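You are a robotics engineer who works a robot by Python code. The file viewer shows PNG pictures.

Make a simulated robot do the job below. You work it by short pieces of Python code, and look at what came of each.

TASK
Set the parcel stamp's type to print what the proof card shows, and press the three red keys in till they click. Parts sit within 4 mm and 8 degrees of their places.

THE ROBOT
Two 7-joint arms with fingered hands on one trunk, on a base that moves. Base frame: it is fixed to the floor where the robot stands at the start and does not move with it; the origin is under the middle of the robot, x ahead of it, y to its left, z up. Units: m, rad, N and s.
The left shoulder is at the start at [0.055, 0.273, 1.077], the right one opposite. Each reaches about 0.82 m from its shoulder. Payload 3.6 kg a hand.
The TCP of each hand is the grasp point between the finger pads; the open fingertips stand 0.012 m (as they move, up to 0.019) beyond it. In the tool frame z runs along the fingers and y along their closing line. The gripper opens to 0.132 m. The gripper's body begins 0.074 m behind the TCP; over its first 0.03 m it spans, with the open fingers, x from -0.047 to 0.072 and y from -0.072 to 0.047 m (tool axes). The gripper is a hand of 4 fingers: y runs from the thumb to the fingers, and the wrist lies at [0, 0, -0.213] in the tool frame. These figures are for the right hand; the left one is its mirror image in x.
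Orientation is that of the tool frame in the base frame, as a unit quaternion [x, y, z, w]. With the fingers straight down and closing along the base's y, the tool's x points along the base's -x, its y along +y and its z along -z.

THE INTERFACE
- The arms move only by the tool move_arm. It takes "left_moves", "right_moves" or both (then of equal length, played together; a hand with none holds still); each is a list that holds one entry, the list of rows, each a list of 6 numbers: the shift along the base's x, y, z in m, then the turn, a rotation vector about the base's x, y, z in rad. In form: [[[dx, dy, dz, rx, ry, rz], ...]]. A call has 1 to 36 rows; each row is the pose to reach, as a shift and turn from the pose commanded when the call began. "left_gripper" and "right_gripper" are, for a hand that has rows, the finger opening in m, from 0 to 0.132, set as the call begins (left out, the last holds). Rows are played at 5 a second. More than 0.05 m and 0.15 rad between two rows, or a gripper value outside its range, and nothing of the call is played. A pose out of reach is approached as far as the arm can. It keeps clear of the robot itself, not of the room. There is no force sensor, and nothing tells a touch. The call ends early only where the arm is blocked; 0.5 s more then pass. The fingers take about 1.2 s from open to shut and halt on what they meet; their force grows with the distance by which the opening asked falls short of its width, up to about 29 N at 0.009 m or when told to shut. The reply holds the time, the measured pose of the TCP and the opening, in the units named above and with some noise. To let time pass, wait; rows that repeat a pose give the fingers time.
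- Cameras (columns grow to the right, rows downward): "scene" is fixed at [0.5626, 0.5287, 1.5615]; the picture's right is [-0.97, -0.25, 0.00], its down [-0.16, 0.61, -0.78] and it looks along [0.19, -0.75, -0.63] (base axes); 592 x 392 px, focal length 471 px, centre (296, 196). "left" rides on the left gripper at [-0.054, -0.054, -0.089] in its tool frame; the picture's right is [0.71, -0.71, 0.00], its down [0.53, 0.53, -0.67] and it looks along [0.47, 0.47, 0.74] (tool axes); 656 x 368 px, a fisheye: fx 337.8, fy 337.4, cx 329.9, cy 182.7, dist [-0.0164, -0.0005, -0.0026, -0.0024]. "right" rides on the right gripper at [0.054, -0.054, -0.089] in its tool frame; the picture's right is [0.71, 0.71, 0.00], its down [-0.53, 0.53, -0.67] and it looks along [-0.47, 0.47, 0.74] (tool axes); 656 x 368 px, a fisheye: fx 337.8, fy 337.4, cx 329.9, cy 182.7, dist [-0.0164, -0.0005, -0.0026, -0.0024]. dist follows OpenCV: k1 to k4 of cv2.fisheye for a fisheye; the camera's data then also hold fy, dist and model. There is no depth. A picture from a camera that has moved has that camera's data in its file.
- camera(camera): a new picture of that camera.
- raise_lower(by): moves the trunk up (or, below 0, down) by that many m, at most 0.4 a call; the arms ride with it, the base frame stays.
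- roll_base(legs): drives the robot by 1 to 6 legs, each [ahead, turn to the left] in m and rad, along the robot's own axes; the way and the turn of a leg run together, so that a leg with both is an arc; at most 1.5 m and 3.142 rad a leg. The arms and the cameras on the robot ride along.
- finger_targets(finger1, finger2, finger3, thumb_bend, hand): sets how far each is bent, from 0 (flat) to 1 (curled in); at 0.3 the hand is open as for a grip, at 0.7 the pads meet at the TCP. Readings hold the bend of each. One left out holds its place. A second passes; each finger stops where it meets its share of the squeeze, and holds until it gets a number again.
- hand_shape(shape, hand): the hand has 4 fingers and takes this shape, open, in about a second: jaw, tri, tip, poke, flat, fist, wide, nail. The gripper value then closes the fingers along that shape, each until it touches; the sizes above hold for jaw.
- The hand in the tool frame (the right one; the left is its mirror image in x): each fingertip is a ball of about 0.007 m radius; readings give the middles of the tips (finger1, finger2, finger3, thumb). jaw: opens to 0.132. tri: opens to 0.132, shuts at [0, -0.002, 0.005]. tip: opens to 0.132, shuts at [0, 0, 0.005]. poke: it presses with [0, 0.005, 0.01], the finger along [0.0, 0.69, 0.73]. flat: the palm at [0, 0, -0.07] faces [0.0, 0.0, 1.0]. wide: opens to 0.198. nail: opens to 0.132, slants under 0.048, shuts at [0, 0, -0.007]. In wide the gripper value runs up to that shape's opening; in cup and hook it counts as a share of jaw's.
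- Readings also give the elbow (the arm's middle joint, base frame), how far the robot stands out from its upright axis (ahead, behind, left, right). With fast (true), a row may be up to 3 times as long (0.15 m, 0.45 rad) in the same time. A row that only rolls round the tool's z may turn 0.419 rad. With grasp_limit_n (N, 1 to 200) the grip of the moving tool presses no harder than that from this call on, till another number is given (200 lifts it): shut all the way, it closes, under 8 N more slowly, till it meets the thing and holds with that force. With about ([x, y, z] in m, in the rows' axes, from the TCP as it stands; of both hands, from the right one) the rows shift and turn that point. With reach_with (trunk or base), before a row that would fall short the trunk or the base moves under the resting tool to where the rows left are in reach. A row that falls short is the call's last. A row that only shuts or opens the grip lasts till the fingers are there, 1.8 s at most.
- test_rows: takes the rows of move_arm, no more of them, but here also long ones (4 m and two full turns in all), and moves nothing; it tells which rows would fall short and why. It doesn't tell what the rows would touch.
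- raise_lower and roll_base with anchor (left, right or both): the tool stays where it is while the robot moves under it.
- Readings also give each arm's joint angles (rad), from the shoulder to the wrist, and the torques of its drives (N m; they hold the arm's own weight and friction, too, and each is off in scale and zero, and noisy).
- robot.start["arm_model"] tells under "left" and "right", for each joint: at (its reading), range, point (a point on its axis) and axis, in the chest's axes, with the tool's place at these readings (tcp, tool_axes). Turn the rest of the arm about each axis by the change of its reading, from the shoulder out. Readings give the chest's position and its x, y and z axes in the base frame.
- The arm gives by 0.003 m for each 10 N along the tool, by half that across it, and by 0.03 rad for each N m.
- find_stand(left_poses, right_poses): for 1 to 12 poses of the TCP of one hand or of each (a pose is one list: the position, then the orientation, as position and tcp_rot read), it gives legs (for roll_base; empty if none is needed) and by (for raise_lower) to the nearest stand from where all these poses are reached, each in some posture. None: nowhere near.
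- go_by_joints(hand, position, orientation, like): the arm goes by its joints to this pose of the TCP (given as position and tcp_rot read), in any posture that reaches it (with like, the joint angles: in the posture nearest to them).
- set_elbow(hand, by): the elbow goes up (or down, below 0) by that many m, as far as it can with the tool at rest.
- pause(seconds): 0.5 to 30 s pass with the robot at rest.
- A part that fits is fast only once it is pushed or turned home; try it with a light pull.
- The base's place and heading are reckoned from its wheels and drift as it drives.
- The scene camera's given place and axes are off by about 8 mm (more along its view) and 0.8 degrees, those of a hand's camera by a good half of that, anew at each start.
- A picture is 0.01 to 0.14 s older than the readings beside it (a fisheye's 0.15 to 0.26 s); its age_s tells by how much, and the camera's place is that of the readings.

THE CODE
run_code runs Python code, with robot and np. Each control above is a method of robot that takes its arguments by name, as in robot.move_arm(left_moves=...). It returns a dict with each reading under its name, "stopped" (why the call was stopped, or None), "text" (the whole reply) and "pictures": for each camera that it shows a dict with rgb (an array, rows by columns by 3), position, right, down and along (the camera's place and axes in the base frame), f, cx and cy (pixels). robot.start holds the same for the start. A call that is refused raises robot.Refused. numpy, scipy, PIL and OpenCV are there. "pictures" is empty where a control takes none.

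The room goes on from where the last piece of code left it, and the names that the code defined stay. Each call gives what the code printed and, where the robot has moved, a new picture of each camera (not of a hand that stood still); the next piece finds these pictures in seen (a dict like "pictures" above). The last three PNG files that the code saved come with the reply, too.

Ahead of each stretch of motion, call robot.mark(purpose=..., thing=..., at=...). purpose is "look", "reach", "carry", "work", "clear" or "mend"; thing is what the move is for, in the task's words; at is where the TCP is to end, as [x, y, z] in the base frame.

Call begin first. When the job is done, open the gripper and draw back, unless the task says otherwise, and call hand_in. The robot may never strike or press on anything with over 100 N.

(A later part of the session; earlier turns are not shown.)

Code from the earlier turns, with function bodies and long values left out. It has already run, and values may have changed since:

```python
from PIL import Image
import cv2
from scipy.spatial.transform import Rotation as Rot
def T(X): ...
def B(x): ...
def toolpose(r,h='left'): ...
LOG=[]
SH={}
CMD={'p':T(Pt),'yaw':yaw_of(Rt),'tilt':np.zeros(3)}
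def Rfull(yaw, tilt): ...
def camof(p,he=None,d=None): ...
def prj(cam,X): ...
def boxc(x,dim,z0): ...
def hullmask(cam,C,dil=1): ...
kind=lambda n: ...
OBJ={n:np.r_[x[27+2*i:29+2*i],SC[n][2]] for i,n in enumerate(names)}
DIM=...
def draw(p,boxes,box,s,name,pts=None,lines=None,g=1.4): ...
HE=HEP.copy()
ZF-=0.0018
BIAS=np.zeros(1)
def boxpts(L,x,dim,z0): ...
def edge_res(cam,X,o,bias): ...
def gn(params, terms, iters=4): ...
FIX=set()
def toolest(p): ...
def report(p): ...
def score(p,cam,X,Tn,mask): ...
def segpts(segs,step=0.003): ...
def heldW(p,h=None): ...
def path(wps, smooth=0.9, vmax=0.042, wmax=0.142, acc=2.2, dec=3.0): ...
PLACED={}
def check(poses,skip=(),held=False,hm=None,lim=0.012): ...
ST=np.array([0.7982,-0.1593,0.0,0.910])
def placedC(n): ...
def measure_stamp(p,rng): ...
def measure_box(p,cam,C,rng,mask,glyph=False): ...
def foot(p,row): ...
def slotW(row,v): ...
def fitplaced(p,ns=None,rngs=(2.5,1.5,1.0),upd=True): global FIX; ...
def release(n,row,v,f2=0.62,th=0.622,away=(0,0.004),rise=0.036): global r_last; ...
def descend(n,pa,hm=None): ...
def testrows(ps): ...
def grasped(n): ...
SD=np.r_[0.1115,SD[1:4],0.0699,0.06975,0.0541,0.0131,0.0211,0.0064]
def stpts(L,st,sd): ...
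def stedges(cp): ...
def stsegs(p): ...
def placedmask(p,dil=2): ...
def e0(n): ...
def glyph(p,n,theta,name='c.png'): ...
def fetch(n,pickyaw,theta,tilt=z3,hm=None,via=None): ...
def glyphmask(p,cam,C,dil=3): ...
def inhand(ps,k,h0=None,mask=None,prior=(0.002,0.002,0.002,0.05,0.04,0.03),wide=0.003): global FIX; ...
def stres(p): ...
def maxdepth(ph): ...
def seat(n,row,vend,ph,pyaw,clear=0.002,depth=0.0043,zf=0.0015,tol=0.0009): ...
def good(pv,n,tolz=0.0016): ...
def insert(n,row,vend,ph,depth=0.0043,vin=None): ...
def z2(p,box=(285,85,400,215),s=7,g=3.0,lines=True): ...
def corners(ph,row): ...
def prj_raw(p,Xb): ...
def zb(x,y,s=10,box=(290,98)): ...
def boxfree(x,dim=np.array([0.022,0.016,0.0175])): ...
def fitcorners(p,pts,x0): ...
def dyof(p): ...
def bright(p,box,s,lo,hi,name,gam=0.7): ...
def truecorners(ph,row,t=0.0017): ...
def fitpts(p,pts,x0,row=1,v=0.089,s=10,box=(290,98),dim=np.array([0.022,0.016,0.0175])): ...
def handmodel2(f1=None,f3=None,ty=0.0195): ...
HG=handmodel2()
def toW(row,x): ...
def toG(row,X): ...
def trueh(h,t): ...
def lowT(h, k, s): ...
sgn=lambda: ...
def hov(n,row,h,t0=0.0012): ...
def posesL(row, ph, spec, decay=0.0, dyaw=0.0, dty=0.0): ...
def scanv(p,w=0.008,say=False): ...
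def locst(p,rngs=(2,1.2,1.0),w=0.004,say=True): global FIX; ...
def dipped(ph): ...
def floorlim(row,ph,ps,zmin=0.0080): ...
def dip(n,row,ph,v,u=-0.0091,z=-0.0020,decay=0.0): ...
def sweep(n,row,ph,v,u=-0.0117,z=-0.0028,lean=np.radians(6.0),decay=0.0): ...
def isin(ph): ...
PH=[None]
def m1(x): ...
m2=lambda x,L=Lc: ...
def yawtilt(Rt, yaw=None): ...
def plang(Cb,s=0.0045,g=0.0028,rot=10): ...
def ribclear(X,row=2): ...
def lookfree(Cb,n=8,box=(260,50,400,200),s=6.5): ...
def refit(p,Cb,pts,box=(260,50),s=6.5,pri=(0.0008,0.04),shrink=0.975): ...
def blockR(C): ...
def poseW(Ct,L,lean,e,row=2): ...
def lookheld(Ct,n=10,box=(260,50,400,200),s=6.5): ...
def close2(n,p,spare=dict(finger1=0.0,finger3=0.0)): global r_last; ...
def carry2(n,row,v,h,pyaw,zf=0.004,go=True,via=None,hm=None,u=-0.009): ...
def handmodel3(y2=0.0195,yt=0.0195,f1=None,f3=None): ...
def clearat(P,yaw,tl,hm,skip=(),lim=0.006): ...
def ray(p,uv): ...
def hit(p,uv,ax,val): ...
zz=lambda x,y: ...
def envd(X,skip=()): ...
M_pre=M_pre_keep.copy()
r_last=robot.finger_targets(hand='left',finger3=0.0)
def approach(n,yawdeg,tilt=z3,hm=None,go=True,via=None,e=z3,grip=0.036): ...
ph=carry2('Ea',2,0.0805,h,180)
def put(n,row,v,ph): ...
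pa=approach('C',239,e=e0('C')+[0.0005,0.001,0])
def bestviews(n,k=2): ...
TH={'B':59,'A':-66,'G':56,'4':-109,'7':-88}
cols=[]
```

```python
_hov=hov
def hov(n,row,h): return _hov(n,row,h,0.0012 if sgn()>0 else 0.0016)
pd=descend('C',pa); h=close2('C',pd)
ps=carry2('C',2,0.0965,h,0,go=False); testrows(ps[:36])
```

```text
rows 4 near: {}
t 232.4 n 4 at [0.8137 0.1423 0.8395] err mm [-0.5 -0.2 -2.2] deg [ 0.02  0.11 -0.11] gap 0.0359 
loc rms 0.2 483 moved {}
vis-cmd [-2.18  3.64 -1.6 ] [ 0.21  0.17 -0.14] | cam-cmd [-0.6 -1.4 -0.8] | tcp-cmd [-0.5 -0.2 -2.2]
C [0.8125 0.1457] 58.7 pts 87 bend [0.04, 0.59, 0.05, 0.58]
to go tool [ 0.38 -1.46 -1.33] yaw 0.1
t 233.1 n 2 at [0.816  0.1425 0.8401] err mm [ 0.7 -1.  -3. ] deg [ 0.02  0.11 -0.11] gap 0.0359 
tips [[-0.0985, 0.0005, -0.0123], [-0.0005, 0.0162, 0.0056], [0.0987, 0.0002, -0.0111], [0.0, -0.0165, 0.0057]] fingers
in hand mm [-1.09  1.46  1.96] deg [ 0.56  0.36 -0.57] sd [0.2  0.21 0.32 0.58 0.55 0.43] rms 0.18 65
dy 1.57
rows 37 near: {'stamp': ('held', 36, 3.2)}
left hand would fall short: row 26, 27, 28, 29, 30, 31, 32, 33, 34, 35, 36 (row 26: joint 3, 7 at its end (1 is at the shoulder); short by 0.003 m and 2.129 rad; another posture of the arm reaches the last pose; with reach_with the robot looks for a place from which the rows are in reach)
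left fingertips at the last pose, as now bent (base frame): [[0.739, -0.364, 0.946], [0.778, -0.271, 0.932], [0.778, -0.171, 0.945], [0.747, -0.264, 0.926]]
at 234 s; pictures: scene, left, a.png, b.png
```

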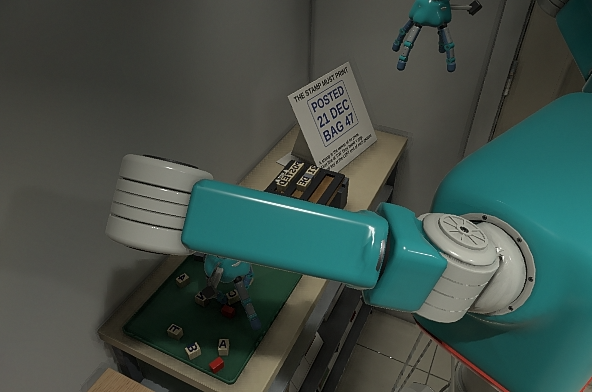

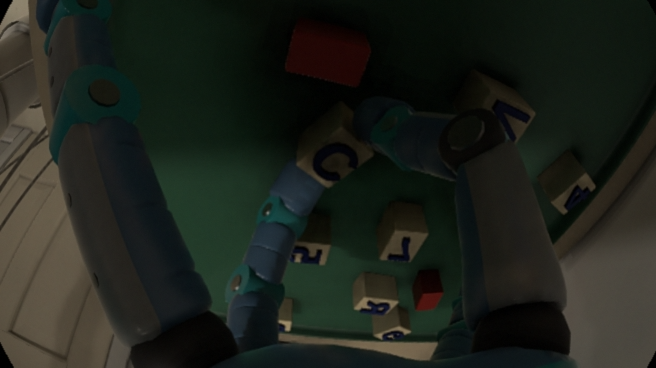

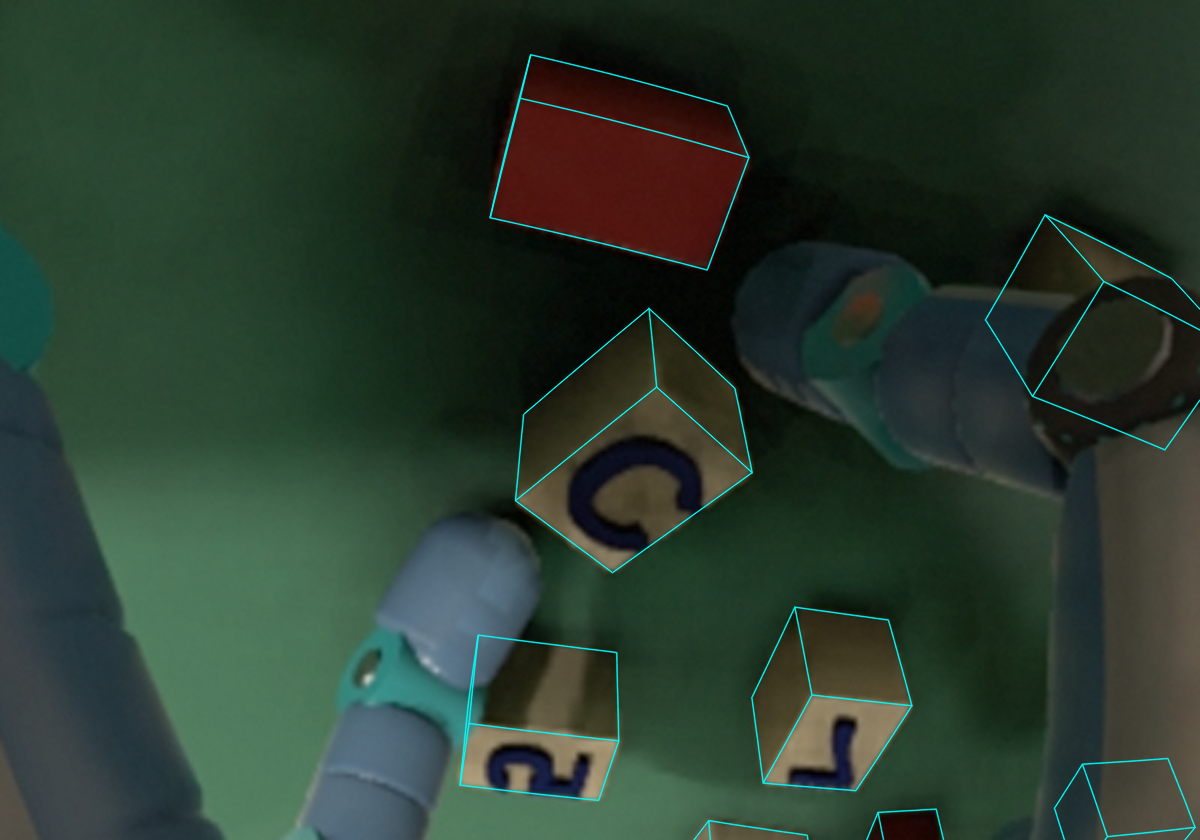

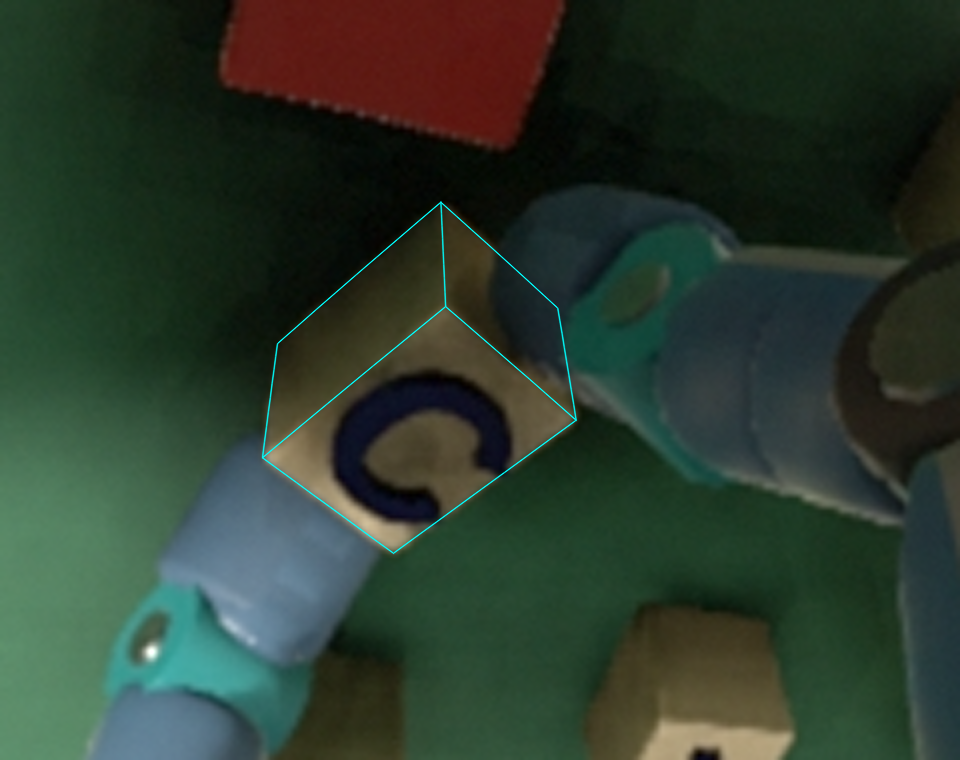

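```python
def mkrows(poses):
    R0_=Rfull(CMD['yaw'],CMD['tilt']); rows=[]; prev=np.zeros(3)
    for p,yw,tl in poses:
        r=Rot.from_matrix(Rfull(yw,tl)@R0_.T).as_rotvec(); a=np.linalg.norm(r)
        if a>1e-6:
            r2=r*(1-2*np.pi/a)
            if np.linalg.norm(r2-prev)<np.linalg.norm(r-prev): r=r2
        prev=r; rows.append([float(x) for x in np.r_[B(np.array(p)-CMD['p']),r]])
    return rows
def testrows(ps): print(robot.test_rows(left_moves=[mkrows(ps)])['text'])
def send(poses,grip=None,**kw):
    global r_last
    rows=mkrows(poses); a=dict(left_moves=[rows],**kw)
    if grip is not None: a['left_gripper']=float(grip)
    r=robot.move_arm(**a); r_last=r
    CMD['p'],CMD['yaw'],CMD['tilt']=np.array(poses[-1][0],float),float(poses[-1][1]),np.array(poses[-1][2],float)
    Pt,Rt=toolpose(r); e=T(Pt)-CMD['p']; er=T(Rot.from_matrix(Rt@Rfull(CMD['yaw'],CMD['tilt']).T).as_rotvec())
    LOG.append(({k:v for k,v in r.items() if k!='pictures'},{k:np.copy(v) for k,v in CMD.items()}))
    print('t',r['t'],'n',len(rows),'at',T(Pt),'err mm',np.round(e*1e3,1),'deg',np.round(np.degrees(er),2),'gap',r['left_finger_gap'],'STOP '+str(r['stopped']) if r['stopped'] else '')
    return r
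_path=path
def path(wps,**kw):
    ps=_path(wps,**kw)
    if 36<len(ps)<=39:
        k2=dict(kw); k2.update(wmax=0.146,dec=min(kw.get('dec',3),4.5),acc=2.0); p2=_path(wps,**k2)
        if len(p2)<=36: return p2
    return ps
ps=carry2('C',2,0.0965,h,0,go=False); rows=np.array(mkrows(ps)); print(np.linalg.norm(np.diff(rows[:,3:],axis=0),axis=1).max()); testrows(ps[:36])
```

```text
rows 35 near: {'stamp': ('held', 34, 3.2)}
0.14208133558116987
every row is in reach
left fingertips at the last pose, as now bent (base frame): [[0.739, -0.364, 0.946], [0.777, -0.271, 0.931], [0.778, -0.171, 0.945], [0.747, -0.264, 0.925]]
at 234 s; pictures: scene
```

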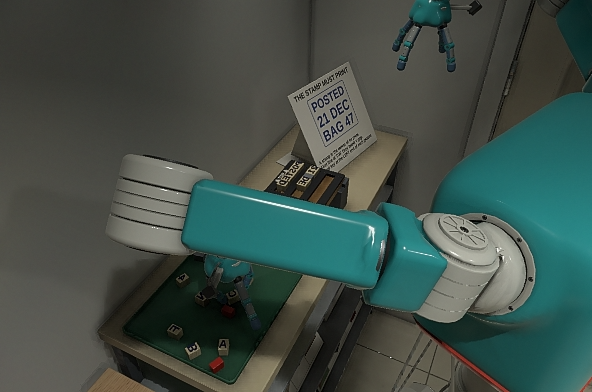

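```python
ph=carry2('C',2,0.0965,h,0,zf=0.005)
```

```text
rows 35 near: {'stamp': ('held', 34, 4.2)}
t 241.7 n 35 at [ 0.7986 -0.1158  0.9332] err mm [ 0.2 -1.7 -3. ] deg [-0.11  0.1   0.02] gap 0.0866 
in hand mm [-1.45  1.38  4.58] deg [0.3  7.39 0.06] sd [0.26 0.23 0.41 0.65 0.41 0.35] rms 0.17 62
loc rms 0.18 117 sd [0.04 0.15 0.14] vis-cmd [-1.07 -2.58 -1.96] [-0.   -0.12 -0.02] | cam-cmd [ 0.3 -0.8 -2.5] | tcp-cmd [ 0.2 -1.7 -3. ]
foot u,v,z mm [ 3.44 98.48  0.94] yaw -0.06 lean u,v [-10.95  -7.36]
dy 0.88 near edge [-8.14 97.87 -0.22] far edge [13.45 97.85  4.01] tips u,z [ 14.9  19.7 -16.   13.7] tq [16.8  5.8  5.7 -0.9 -0. ]
  Ea u,v,z [-0.42 71.72 -7.01] yaw 1.0 sd [0.22 0.1  0.28] rms 0.32 52
at 242 s; pictures: scene, left, a.png
```

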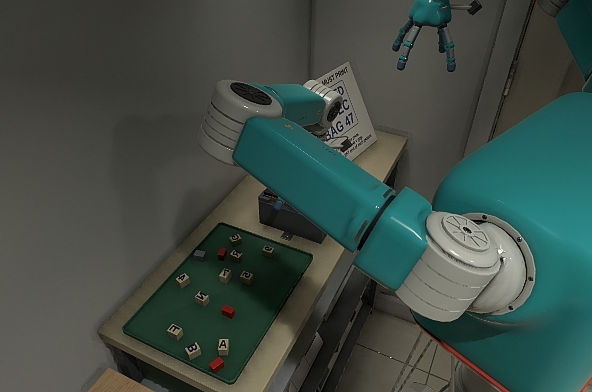

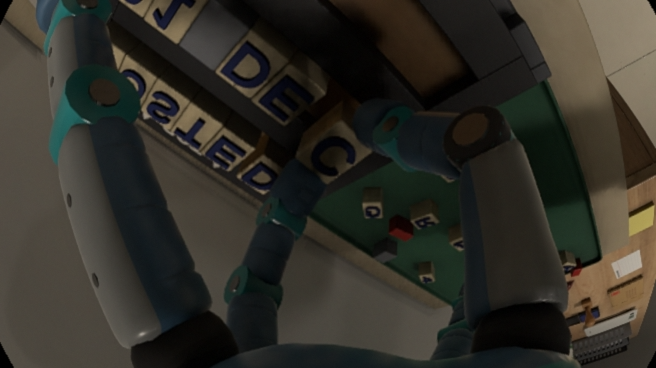

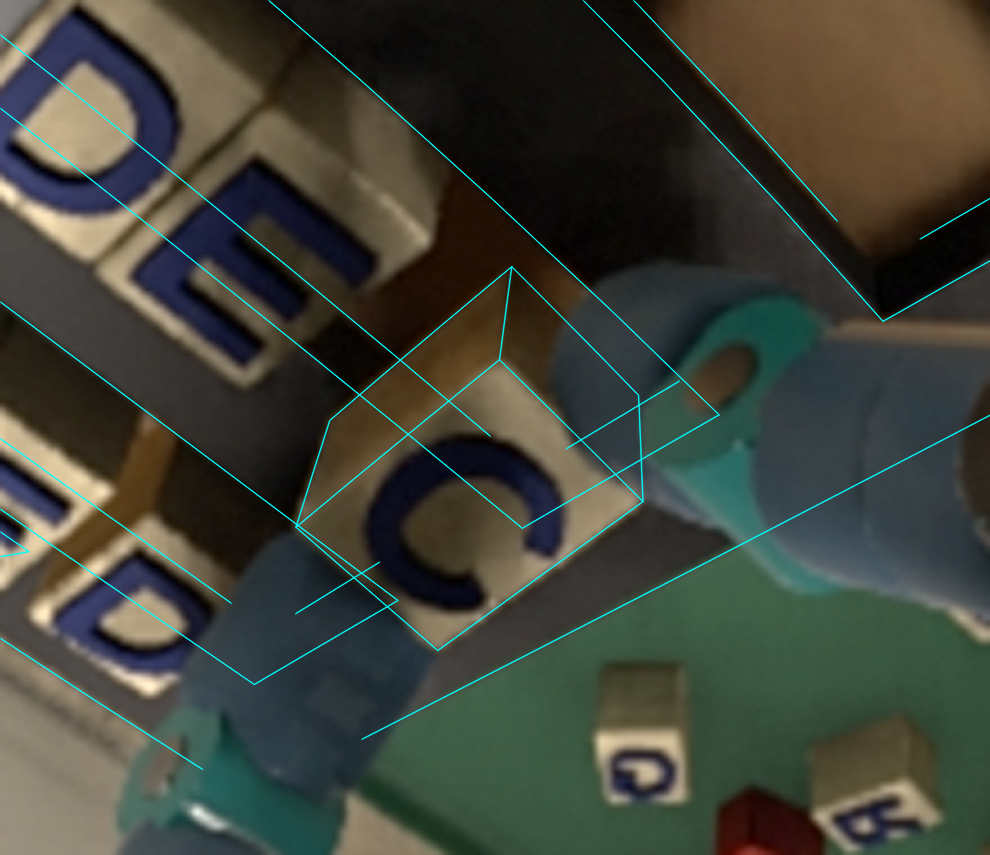

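```python
L=ph['L']; ps=[]
for a,b,c_ in [(0.5,0.2,0.1),(0.9,0.55,0.45),(1,0.88,0.85),(1,1,1)]:
    ps+=posesL(2,ph,[(L[0]+(-0.0093-L[0])*a,L[1]+(0.0915-L[1])*b,L[2]+(-0.0023-L[2])*c_,0)],0.4*b,0,np.radians(-5.5)*b)
check(ps,hm=HG,lim=0.004); send(floorlim(2,ph,ps)); ph=hov('C',2,ph['h'])
```

```text
rows 4 near: {'stamp': ('th', 3, 3.5)}
t 242.9 n 4 at [ 0.7972 -0.1192  0.9308] err mm [-0.3 -0.7 -2. ] deg [0.24 0.16 0.12] gap 0.0866 
in hand mm [-1.58  1.27  4.33] deg [ 0.12  7.36 -0.08] sd [0.36 0.36 0.56 0.93 0.63 0.49] rms 0.15 46
loc rms 0.23 118 sd [0.04 0.15 0.15] vis-cmd [-0.2  -1.83 -0.95] [ 0.33 -0.14 -0.07] | cam-cmd [ 0.6 -0.  -0.4] | tcp-cmd [-0.3 -0.7 -2. ]
foot u,v,z mm [ 3.25 92.69 -1.13] yaw 0.5 lean u,v [-11.18  -2.2 ]
dy 0.77 near edge [-8.26 92.12 -2.37] far edge [13.32 92.31  1.94] tips u,z [ 14.8  17.4 -16.   11.3] tq [16.2  6.2  5.8 -1.1 -0.2]
  Ea u,v,z [-0.49 71.85 -6.97] yaw 1.1 sd [0.22 0.08 0.29] rms 0.32 56
at 243 s; pictures: scene, left, a.png
```

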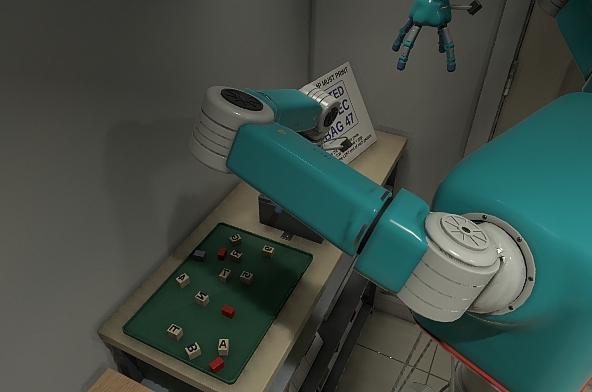

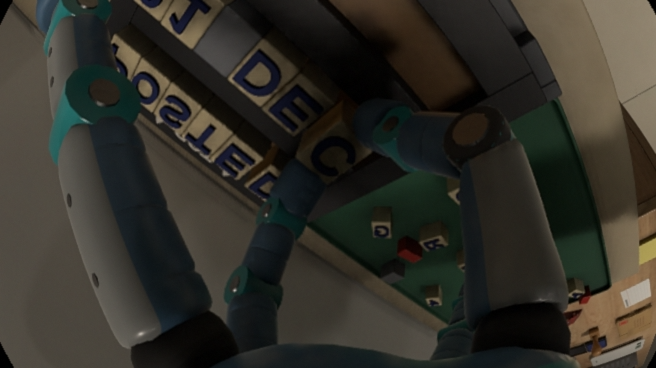

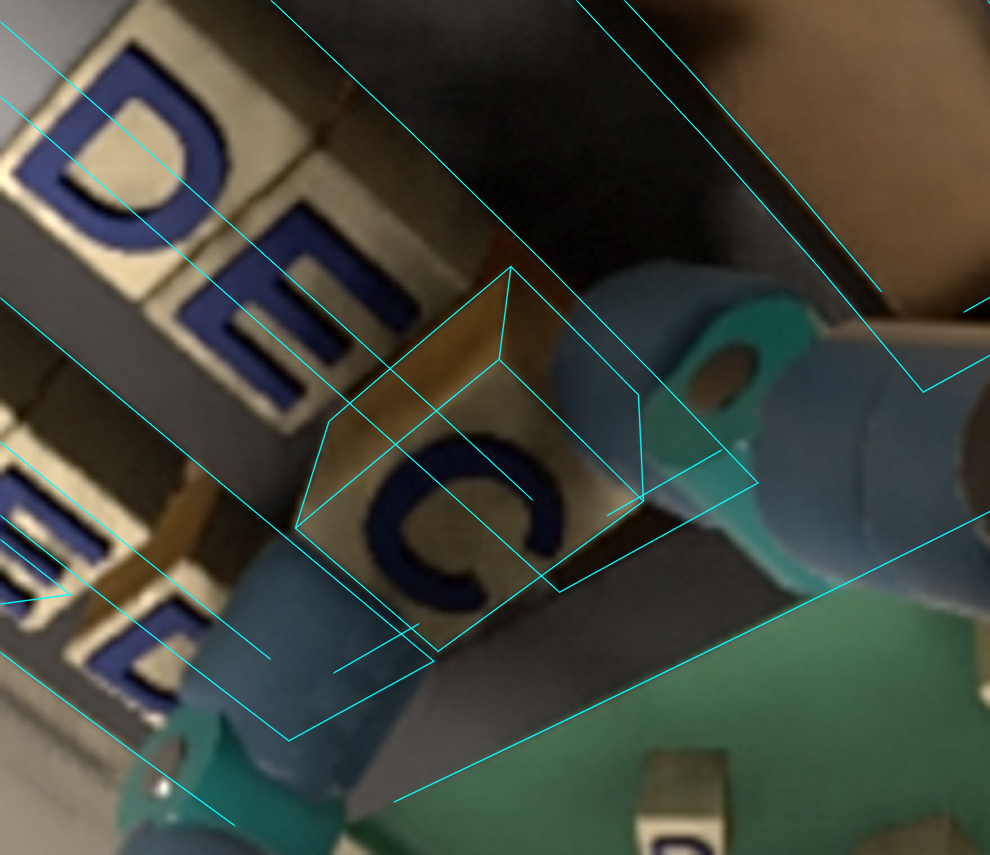

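```python
ph=sweep('C',2,ph,0.0890,u=-0.0118,z=-0.0040); isin(ph)
```

```text
t 243.9 n 4 at [ 0.7962 -0.1211  0.93  ] err mm [ 0.   0.7 -0.5] deg [-0.25 -0.08  0.22] gap 0.0865 
in hand mm [-2.27  1.48  3.34] deg [ 0.65  9.04 -0.47] sd [0.34 0.36 0.6  0.84 1.05 0.49] rms 0.19 45
loc rms 0.25 94 sd [0.06 0.15 0.16] vis-cmd [-1.11 -3.08  2.37] [-0.06 -0.32  0.14] | cam-cmd [ 1.4 -0.2 -0. ] | tcp-cmd [ 0.   0.7 -0.5]
foot u,v,z mm [-0.94 87.98  0.6 ] yaw 0.64 lean u,v [-5.63 -3.47]
dy 0.96 near edge [-12.63  87.31   0.66] far edge [ 9.26 87.56  2.84] tips u,z [ 12.3  17.  -19.   13.6] tq [15.4  4.7  6.3 -0.7  0.4]
  Ea u,v,z [  1.21  72.52 -10.38] yaw 1.8 sd [0.41 0.13 0.58] rms 0.36 40
face -12.56 CHECK
at 244 s; pictures: scene, left, a.png
```

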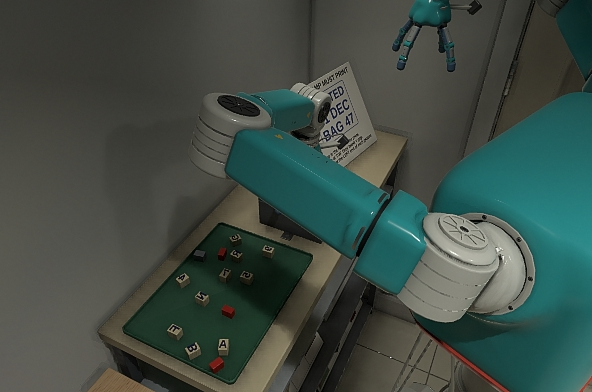

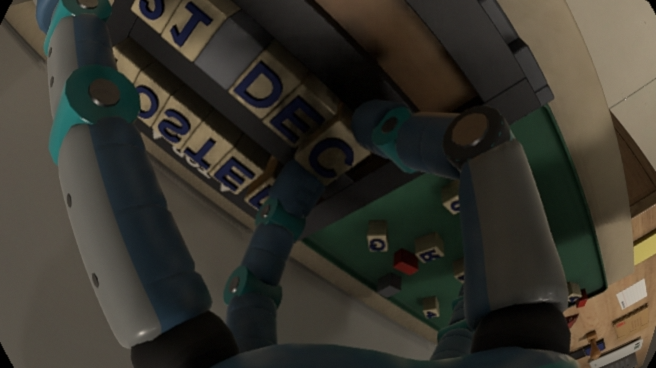

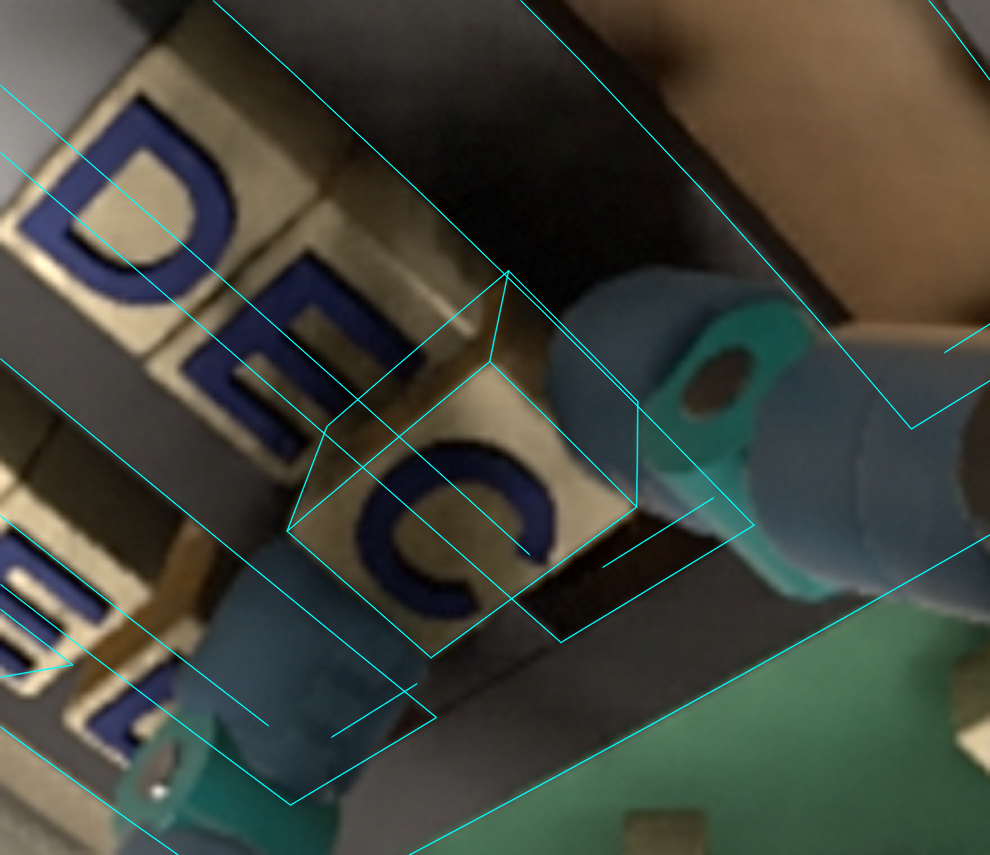

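```python
Hs=[k for k in SH if k[0]=='H']; pprev=SH[Hs[-2]]
def reloc(p,e,row,n):
    p['d']=np.r_[p['cmd']['p']+e-p['t0'][0],0,0,0]; locst(p,(2.5,1.5,1.0),w=None); P_,R_=toolest(p); k=kind(n)
    p['f'],p['yw'],p['ax']=foot(p,row); lo,hi=lowT(p['ht'],k,sgn()); p['L']=toG(row,R_@lo+P_); p['Hi']=toG(row,R_@hi+P_)
    p['tips']=toG(row,np.array(r_last['left_fingertips'])[[1,3]]@R_.T+P_); print(np.round(p['L']*1e3,2),np.round(p['Hi']*1e3,2),np.round(p['tips'][:,[0,2]].ravel()*1e3,1))
    fitplaced(p,[m for m in PLACED if np.linalg.norm(PLACED[m][:2]-CMD['p'][:2])<0.045])
    draw(p,[heldW(p)],(130,0,560,300),2.8,'a.png',p['so'][:,3:5],stsegs(p),g=2.2); return p
ph=reloc(ph,np.array([0.0003,-0.0018,-0.0008]),2,'C'); isin(ph)
```

```text
loc rms 0.35 80 sd [0.04 0.21 0.24] vis-cmd [ 0.02 -0.36 -1.18] [-0.07 -0.3   0.1 ] | cam-cmd [ 1.4 -0.2 -0. ] | tcp-cmd [ 0.   0.7 -0.5]
foot u,v,z mm [ 0.19 90.7  -2.95] yaw 0.61 lean u,v [-5.61 -3.46]
[-11.51  90.04  -2.89] [10.38 90.27 -0.72] [ 13.4  13.4 -17.8  10. ]
  Db u,v,z [-0.09 93.72 -9.25] yaw 2.3 sd [0.54 0.22 0.49] rms 0.29 20
  Da u,v,z [  0.84  56.7  -10.36] yaw 0.2 sd [0.22 0.1  0.33] rms 0.18 32
  Ea u,v,z [ 0.52 73.01 -9.5 ] yaw 0.2 sd [0.34 0.11 0.48] rms 0.19 39
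face -11.79 IN
at 244 s; pictures: a.png
```

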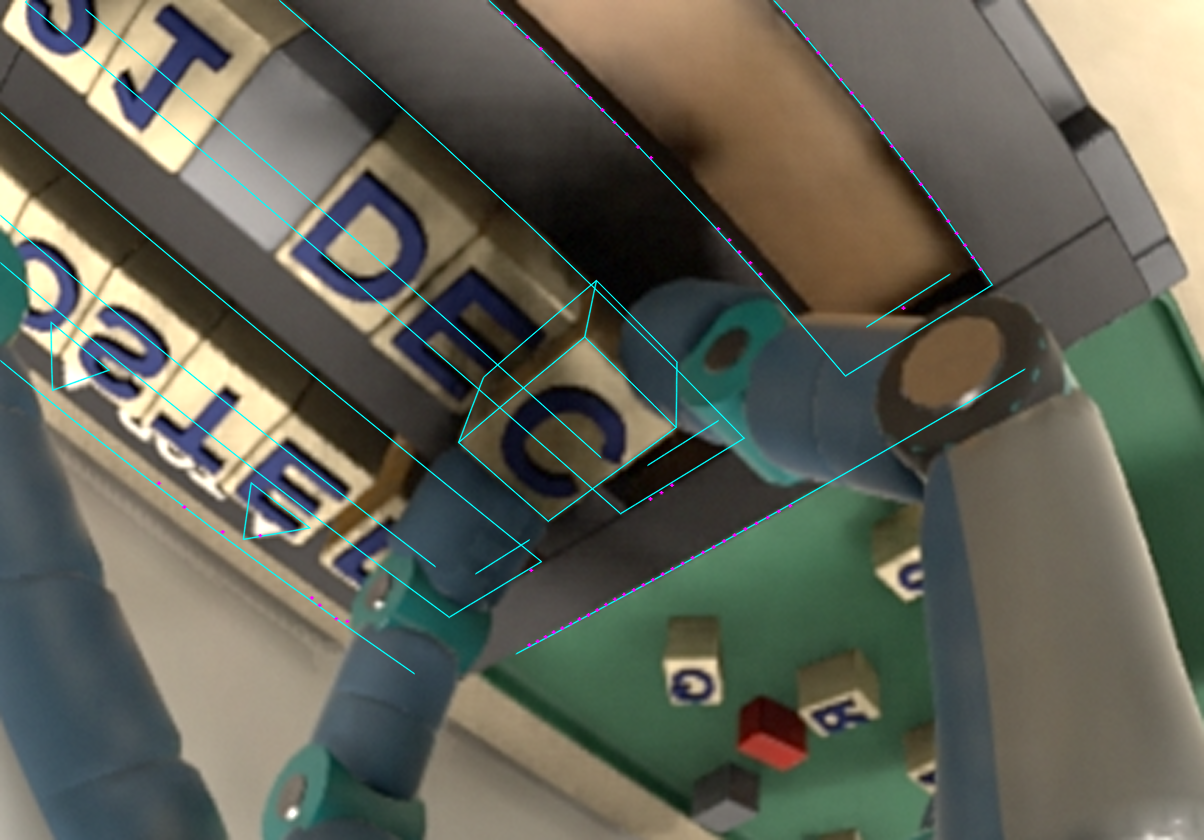

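```python
def placedobs(p,rng):
    cam=camof(p); al_=sorted(PLACED,key=lambda n:np.linalg.norm(placedC(n).mean(0)-cam[0])); O=[];X=[]
    hull={m:None for m in al_}
    for m in al_:
        C=placedC(m).copy(); C[:4,2]=ST[3]; uv=prj(cam,C); hull[m]=hullmask(cam,C,0) if np.all(np.abs(uv-[328,184])<600) else np.zeros((368,656),np.uint8)
    for i,n in enumerate(al_):
        if not hull[n].any(): continue
        mask=p['mask'].copy(); dim=DIM[kind(n)]; top=hullmask(cam,np.r_[placedC(n)[4:],placedC(n)[4:]],1)
        for m in al_[:i]: mask|=hull[m]&~top
        x=PLACED[n]; o=measure_box(p,cam,boxc(x,dim,x[3]),rng,mask,kind(n)=='L')
        if len(o)<4: continue
        o=np.array(o); o=o[o[:,2]>0.99]
        if len(o): o[:,7]*=0.45; O.append(o); X.append(boxpts(o[:,:3],x,dim,x[3]))
    return (np.concatenate(O),np.concatenate(X)) if O else (None,None)
def placedsegs(p):
    S=[]
    for m in PLACED:
        C=placedC(m)[4:]; S+=[(C[i],C[(i+1)%4]) for i in range(4)]
    return S
def locst(p,rngs=(2,1.2,1.0),w=0.004,say=True):
    global FIX
    FIX=set()
    def refine(rng):
        o=measure_stamp(p,rng); X=stpts(o[:,9:],ST,SD); o2,X2=placedobs(p,rng); P_={'d':p['d'].copy()}
        terms=[(('d',),lambda d:d/np.r_[[0.003]*3,[0.002]*3],False),(('d',),lambda d:edge_res(camof(p,HE,d),X,o,BIAS[0]),True)]
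        if o2 is not None: terms.append((('d',),lambda d:edge_res(camof(p,HE,d),X2,o2,BIAS[0]),True))
        sd,rms,cnt=gn(P_,terms,3); p['d']=P_['d']; return sd,rms,cnt
    if w:
        p['d']=np.zeros(6); a=np.arange(-0.005,0.00501,0.00075); G=np.stack(np.meshgrid(a,a,a),-1).reshape(-1,3); cam=camof(p); sc=0
        for segs,mk,wt in ((stsegs(p),p['mask']|placedmask(p,3),1),(placedsegs(p),p['mask'],0.5)):
            X,Tn=segpts(segs); uv=prj(cam,X); k=(np.abs(uv-[328,184])<[315,172]).all(1)&(((X-cam[0])@cam[1])[:,2]>0.02); X,Tn,uv=X[k],Tn[k],uv[k]
            k=cv2.dilate(mk,np.ones((9,9),np.uint8))[uv[:,1].astype(int),uv[:,0].astype(int)]==0
            if k.any(): sc=sc+wt*np.concatenate([score(p,cam,X[k][None]-Gc[:,None],Tn[k][None],mk) for Gc in np.array_split(G,12)])
        p['d'][:3]=G[np.argmax(sc)]; refine(2); scanv(p,0.004)
    for rng in rngs: sd,rms,cnt=refine(rng)
    if say: print('loc rms',round(rms,2),cnt,'sd',np.round(sd['d'][:3]*1e3,2),end=' '); return report(p)
for n_,v_ in (('2',8.3),('1',24.3),('b2',40.3),('Da',56.3),('Ea',72.3)): PLACED[n_]=slotW(2,v_*1e-3)
for n_,v_ in (('P',8.3),('O',24.4),('S',40.6),('T',56.7),('Eb',72.9),('Db',92.0)): PLACED[n_]=slotW(1,v_*1e-3)
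for q in (pprev,ph): locst(q)
ph=reloc(ph,toolest(ph)[0]-ph['cmd']['p'],2,'C'); isin(ph)
```

```text
loc rms 0.22 387 sd [0.03 0.05 0.07] vis-cmd [-0.16 -1.56 -1.26] [ 0.29 -0.27 -0.03] | cam-cmd [ 0.6 -0.  -0.4] | tcp-cmd [-0.3 -0.7 -2. ]
loc rms 0.26 367 sd [0.03 0.05 0.07] vis-cmd [-0.09 -1.24 -0.04] [-0.1  -0.35  0.17] | cam-cmd [ 1.4 -0.2 -0. ] | tcp-cmd [ 0.   0.7 -0.5]
loc rms 0.26 367 sd [0.03 0.05 0.07] vis-cmd [-0.09 -1.24 -0.04] [-0.1  -0.35  0.17] | cam-cmd [ 1.4 -0.2 -0. ] | tcp-cmd [ 0.   0.7 -0.5]
foot u,v,z mm [ 0.1  89.8  -1.81] yaw 0.68 lean u,v [-5.66 -3.44]
[-11.6   89.13  -1.75] [10.29 89.39  0.44] [ 13.3  14.6 -17.9  11.1]
  Db u,v,z [-0.04 92.92 -8.22] yaw 2.4 sd [0.54 0.22 0.48] rms 0.27 23
  Da u,v,z [ 0.77 56.62 -9.17] yaw 0.6 sd [0.22 0.07 0.32] rms 0.12 42
  Ea u,v,z [ 0.49 72.18 -8.4 ] yaw 0.6 sd [0.34 0.11 0.48] rms 0.22 39
face -11.77 IN
at 244 s; pictures: a.png
```

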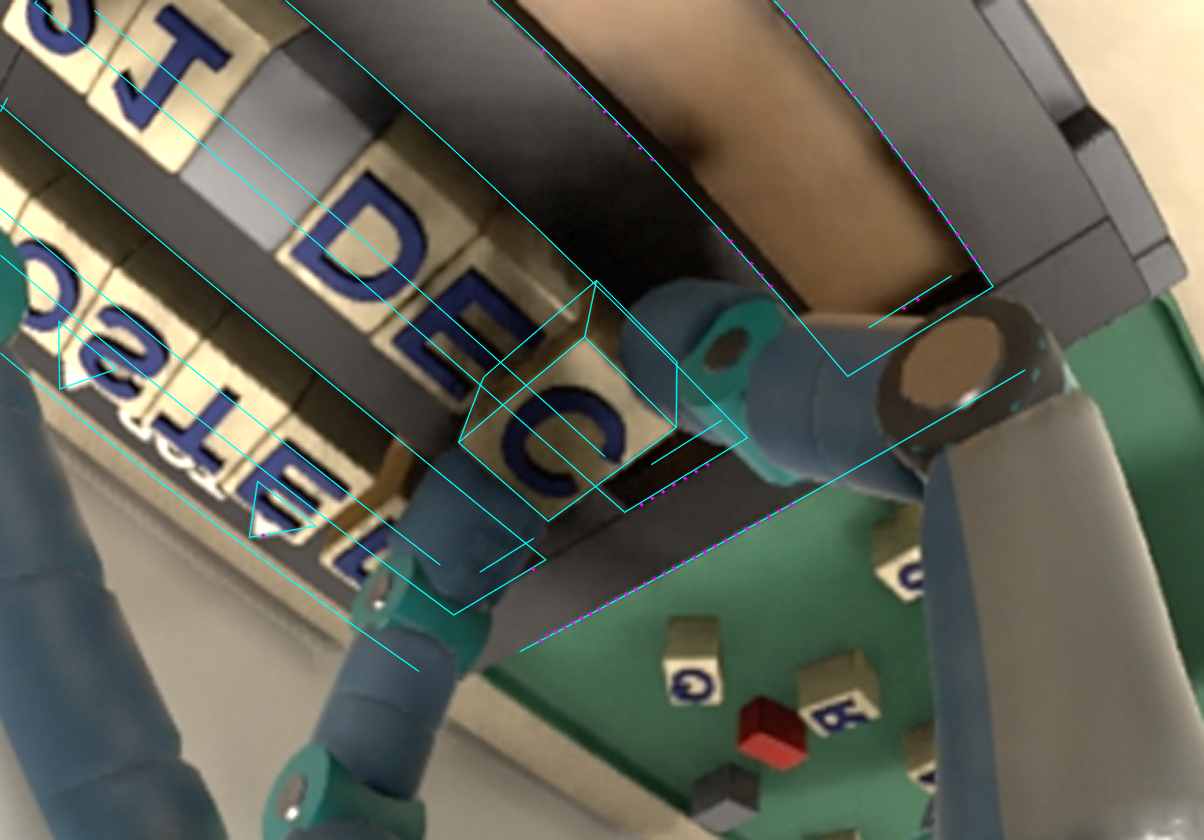

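```python
c=CMD['p'].copy(); y=CMD['yaw']; tl=CMD['tilt']
send([(c+[0.0003,0,-0.0011],y,tl),(c+[0.0004,0,-0.0018],y,tl)]); ph=hov('C',2,ph['h'])
if isin(ph) and ph['L'][2]<-0.0025: pv=release('C',2,0.089,f2=0.628,th=0.620,away=(0,0.002)); print('v',good(pv,'C'))
```

```text
t 244.4 n 2 at [ 0.7969 -0.1218  0.9297] err mm [ 0.4 -0.   1. ] deg [-0.25 -0.08  0.22] gap 0.0865 
in hand mm [-1.63  2.07  4.3 ] deg [-1.11  8.64  0.25] sd [0.26 0.29 0.48 0.74 0.94 0.46] rms 0.15 46
loc rms 0.27 370 sd [0.03 0.05 0.06] vis-cmd [-0.32 -0.71  1.11] [-0.4  -0.37 -0.02] | cam-cmd [ 2.1  0.5 -0.5] | tcp-cmd [ 0.4 -0.   1. ]
foot u,v,z mm [ 1.5  90.64 -3.34] yaw -0.16 lean u,v [-7.48 -2.73]
dy 1.6 near edge [-10.51  89.89  -3.05] far edge [11.31 89.83 -0.18] tips u,z [ 13.4  13.9 -17.8  10.5] tq [15.4  4.   5.9 -0.9  0.3]
  Ea u,v,z [ 0.06 72.04 -7.75] yaw 0.3 sd [0.34 0.1  0.48] rms 0.25 40
face -10.91 CHECK
at 244 s; pictures: scene, a.png
```

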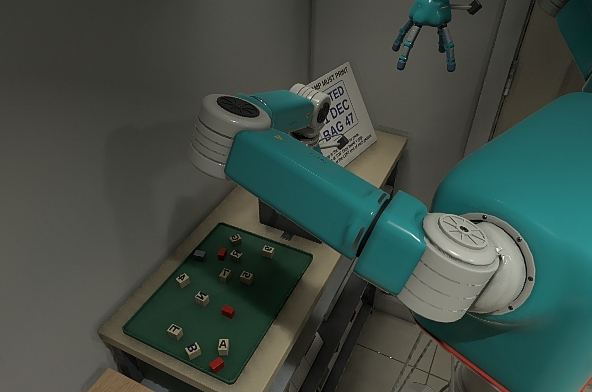

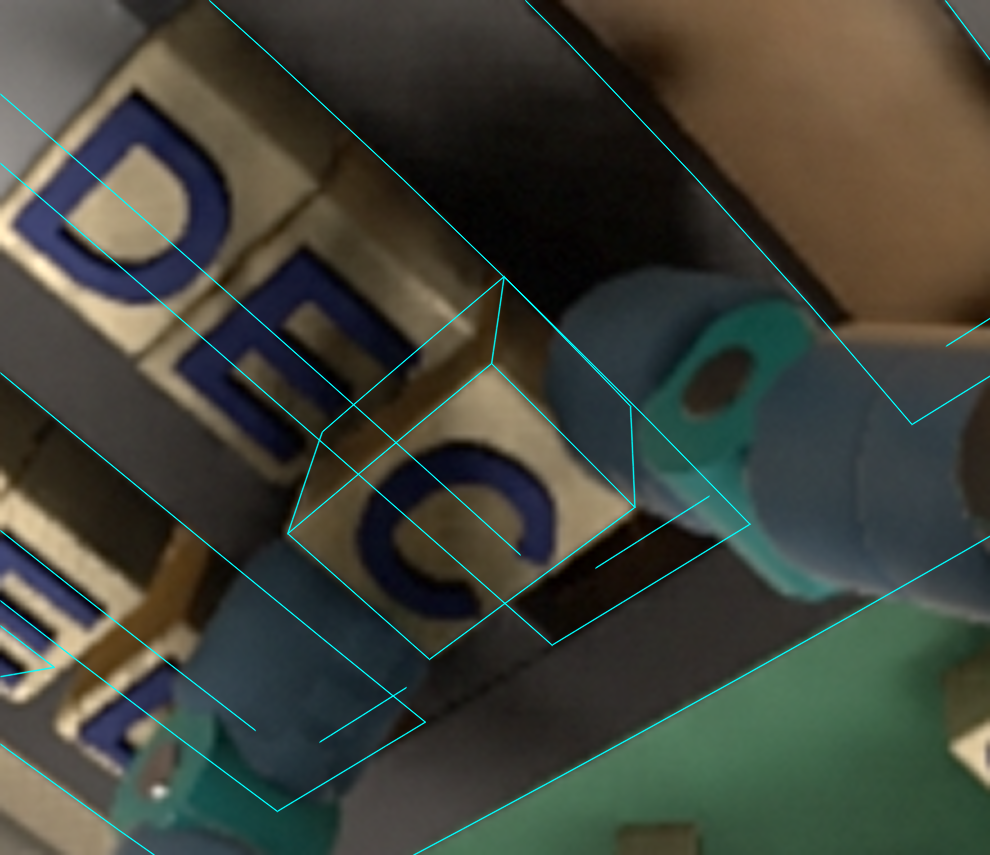

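```python
pv=release('C',2,0.0895,f2=0.628,th=0.622,away=(0,0.002)); print('v',good(pv,'C'))
```

```text
tips [0.0003, 0.0196, 0.0062] [0.0007, -0.0202, 0.0063]
t 246.7 n 4 at [ 0.7974 -0.1201  0.9659] err mm [ 0.9 -0.3  1.2] deg [0.15 0.04 0.23] gap 0.0877 
loc rms 0.27 520 sd [0.05 0.08 0.08] vis-cmd [-1.36 -0.67 -1.43] [ 0.08 -0.34  0.03] | cam-cmd [1.  0.7 1.7] | tcp-cmd [ 0.9 -0.3  1.2]
  Da u,v,z [  1.01  56.66 -10.35] yaw 0.4 sd [0.2  0.05 0.39] rms 0.32 59
  b2 u,v,z [-0.   40.08 -8.18] yaw 0.6 sd [0.27 0.1  0.53] rms 0.08 32
  Ea u,v,z [ 0.03 72.32 -7.86] yaw 1.1 sd [0.22 0.1  0.42] rms 0.4 61
  1 u,v,z [-0.15 24.49 -7.28] yaw 0.1 sd [0.49 0.15 0.89] rms 0.25 26
  C u,v,z [ 0.29 90.41 -8.24] yaw 0.3 sd [0.4  0.24 0.71] rms 0.23 34
  T u,v,z [-0.51 56.15 -6.94] yaw 0.6 sd [0.32 0.04 0.4 ] rms 0.2 58
  S u,v,z [ 0.12 40.13 -7.83] yaw 0.3 sd [0.42 0.1  0.55] rms 0.27 38
  Eb u,v,z [-0.41 72.29 -6.7 ] yaw 0.8 sd [0.36 0.11 0.47] rms 0.37 54
  O u,v,z [ 0.29 24.28 -7.64] yaw 0.5 sd [0.4  0.12 0.53] rms 0.31 37
  Db u,v,z [-0.6  92.67 -7.16] yaw 0.9 sd [0.43 0.19 0.54] rms 0.27 36
v 0.09040596699345588
at 247 s; pictures: scene, left, a.png
```

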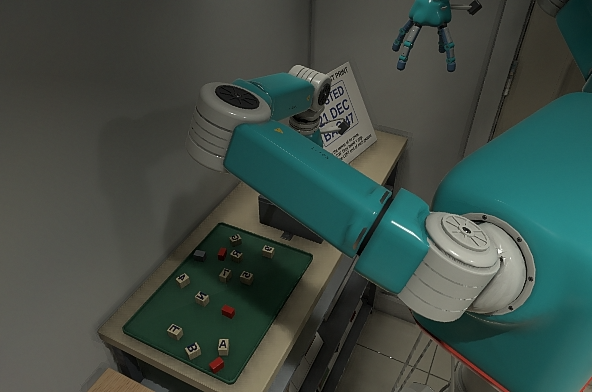

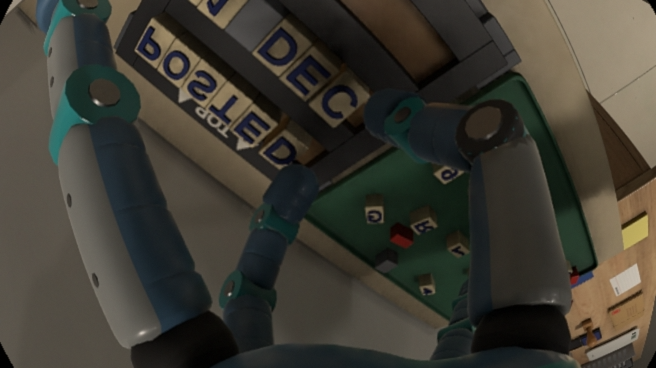

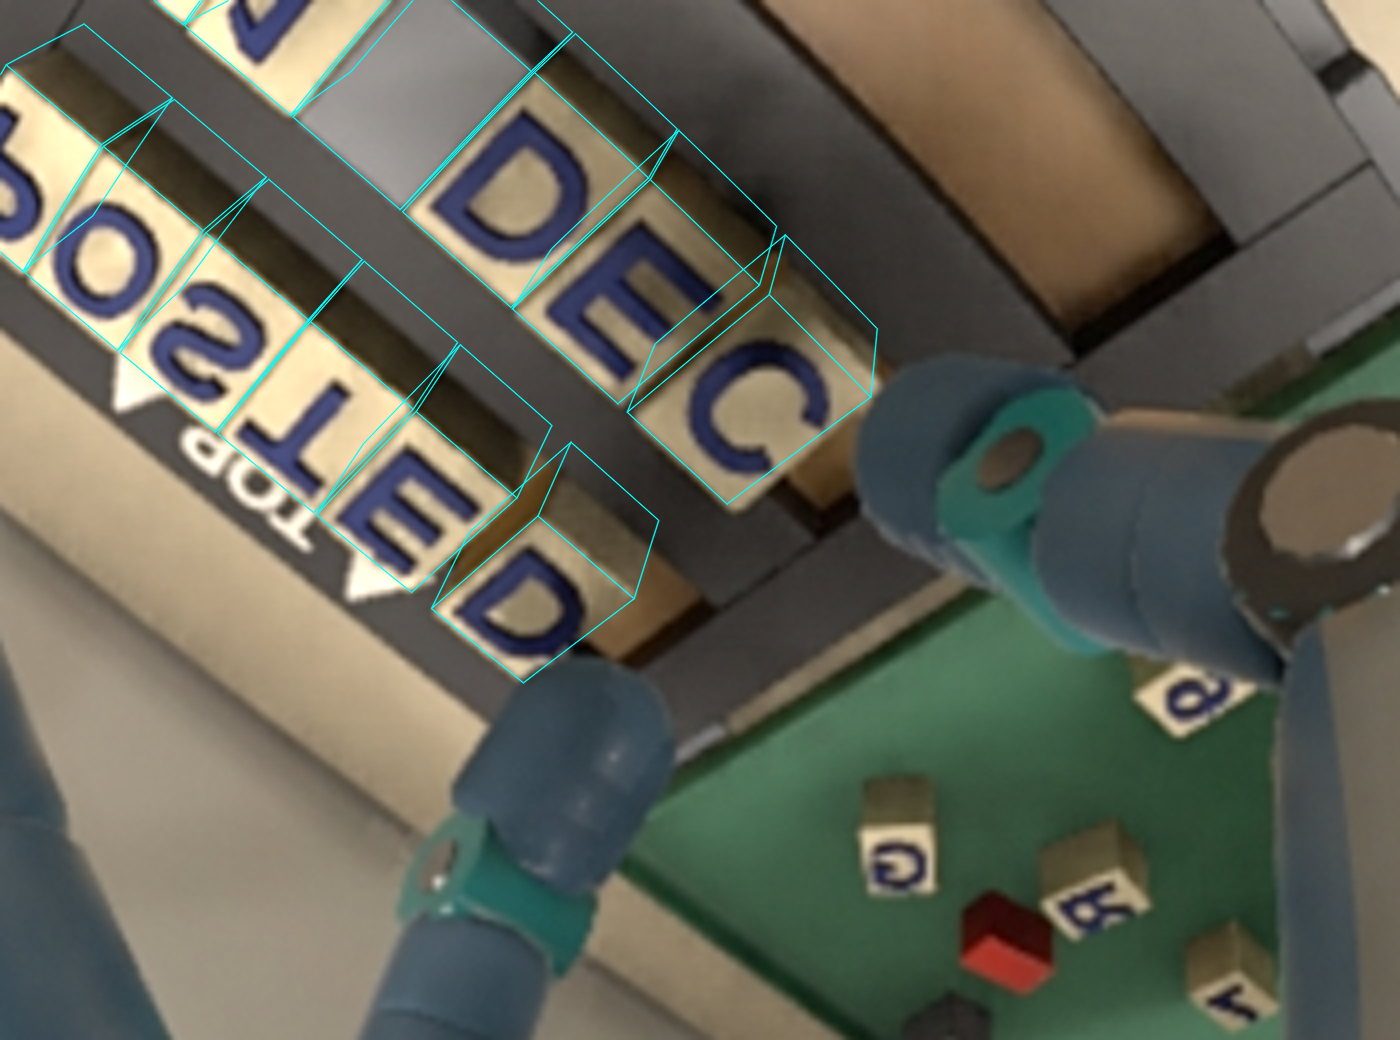

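```python
GD=0.0031
def close2(n,p,spare=dict(finger1=0.0,finger3=0.0)):
    global r_last
    tg=np.abs(p['tg']); okk=tg[0]<0.0018 and tg[1]<0.0016 and -0.0009<p['togo'][2]<0.0011; c=CMD['p']+p['togo']
    if not okk: send([(c,CMD['yaw'],CMD['tilt'])]*2)
    x=0.005 if kind(n)=='L' else 0.006
    r_last=robot.finger_targets(hand='left',finger2=0.648+x,thumb_bend=0.652+x,**spare)
    print('tips',r_last['left_fingertips'],r_last['left_shape']); pg,h=grasped(n); print('dy',round(dyof(pg)*1e3,2))
    assert abs(h[0])<0.0035 and -0.002<h[2]<0.0036 and np.abs(h[3:]+CMD['tilt']).max()<0.09; return h
ps=approach('B',239,e=e0('B')+[0,0.002,0],go=False); testrows(ps[:36])
pa=approach('B',239,e=e0('B')+[0,0.002,0]); glyph(pa,'B',59)
```

```text
B yaw 241.2 q7 2.06
rows 35 near: {'B': ('th', 34, 13.2)}
at grasp {}
every row is in reach
left fingertips at the last pose, as now bent (base frame): [[0.775, 0.175, 0.874], [0.838, 0.096, 0.856], [0.926, 0.048, 0.873], [0.863, 0.127, 0.856]]
B yaw 241.2 q7 2.06
rows 35 near: {'B': ('th', 34, 13.2)}
at grasp {}
t 254.0 n 35 at [0.8129 0.2745 0.8614] err mm [ 0.2 -0.2 -1.5] deg [0.   0.   0.13] gap 0.0332 
loc rms 0.22 512 moved {}
vis-cmd [-0.33  5.77 -0.49] [0.1  0.06 0.08] | cam-cmd [0.6 0.4 0.9] | tcp-cmd [ 0.2 -0.2 -1.5]
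B [0.8117 0.2795] 61.0 pts 84 bend [0.05, 0.59, 0.05, 0.6]
at 254 s; pictures: scene, left, a.png, c.png
```

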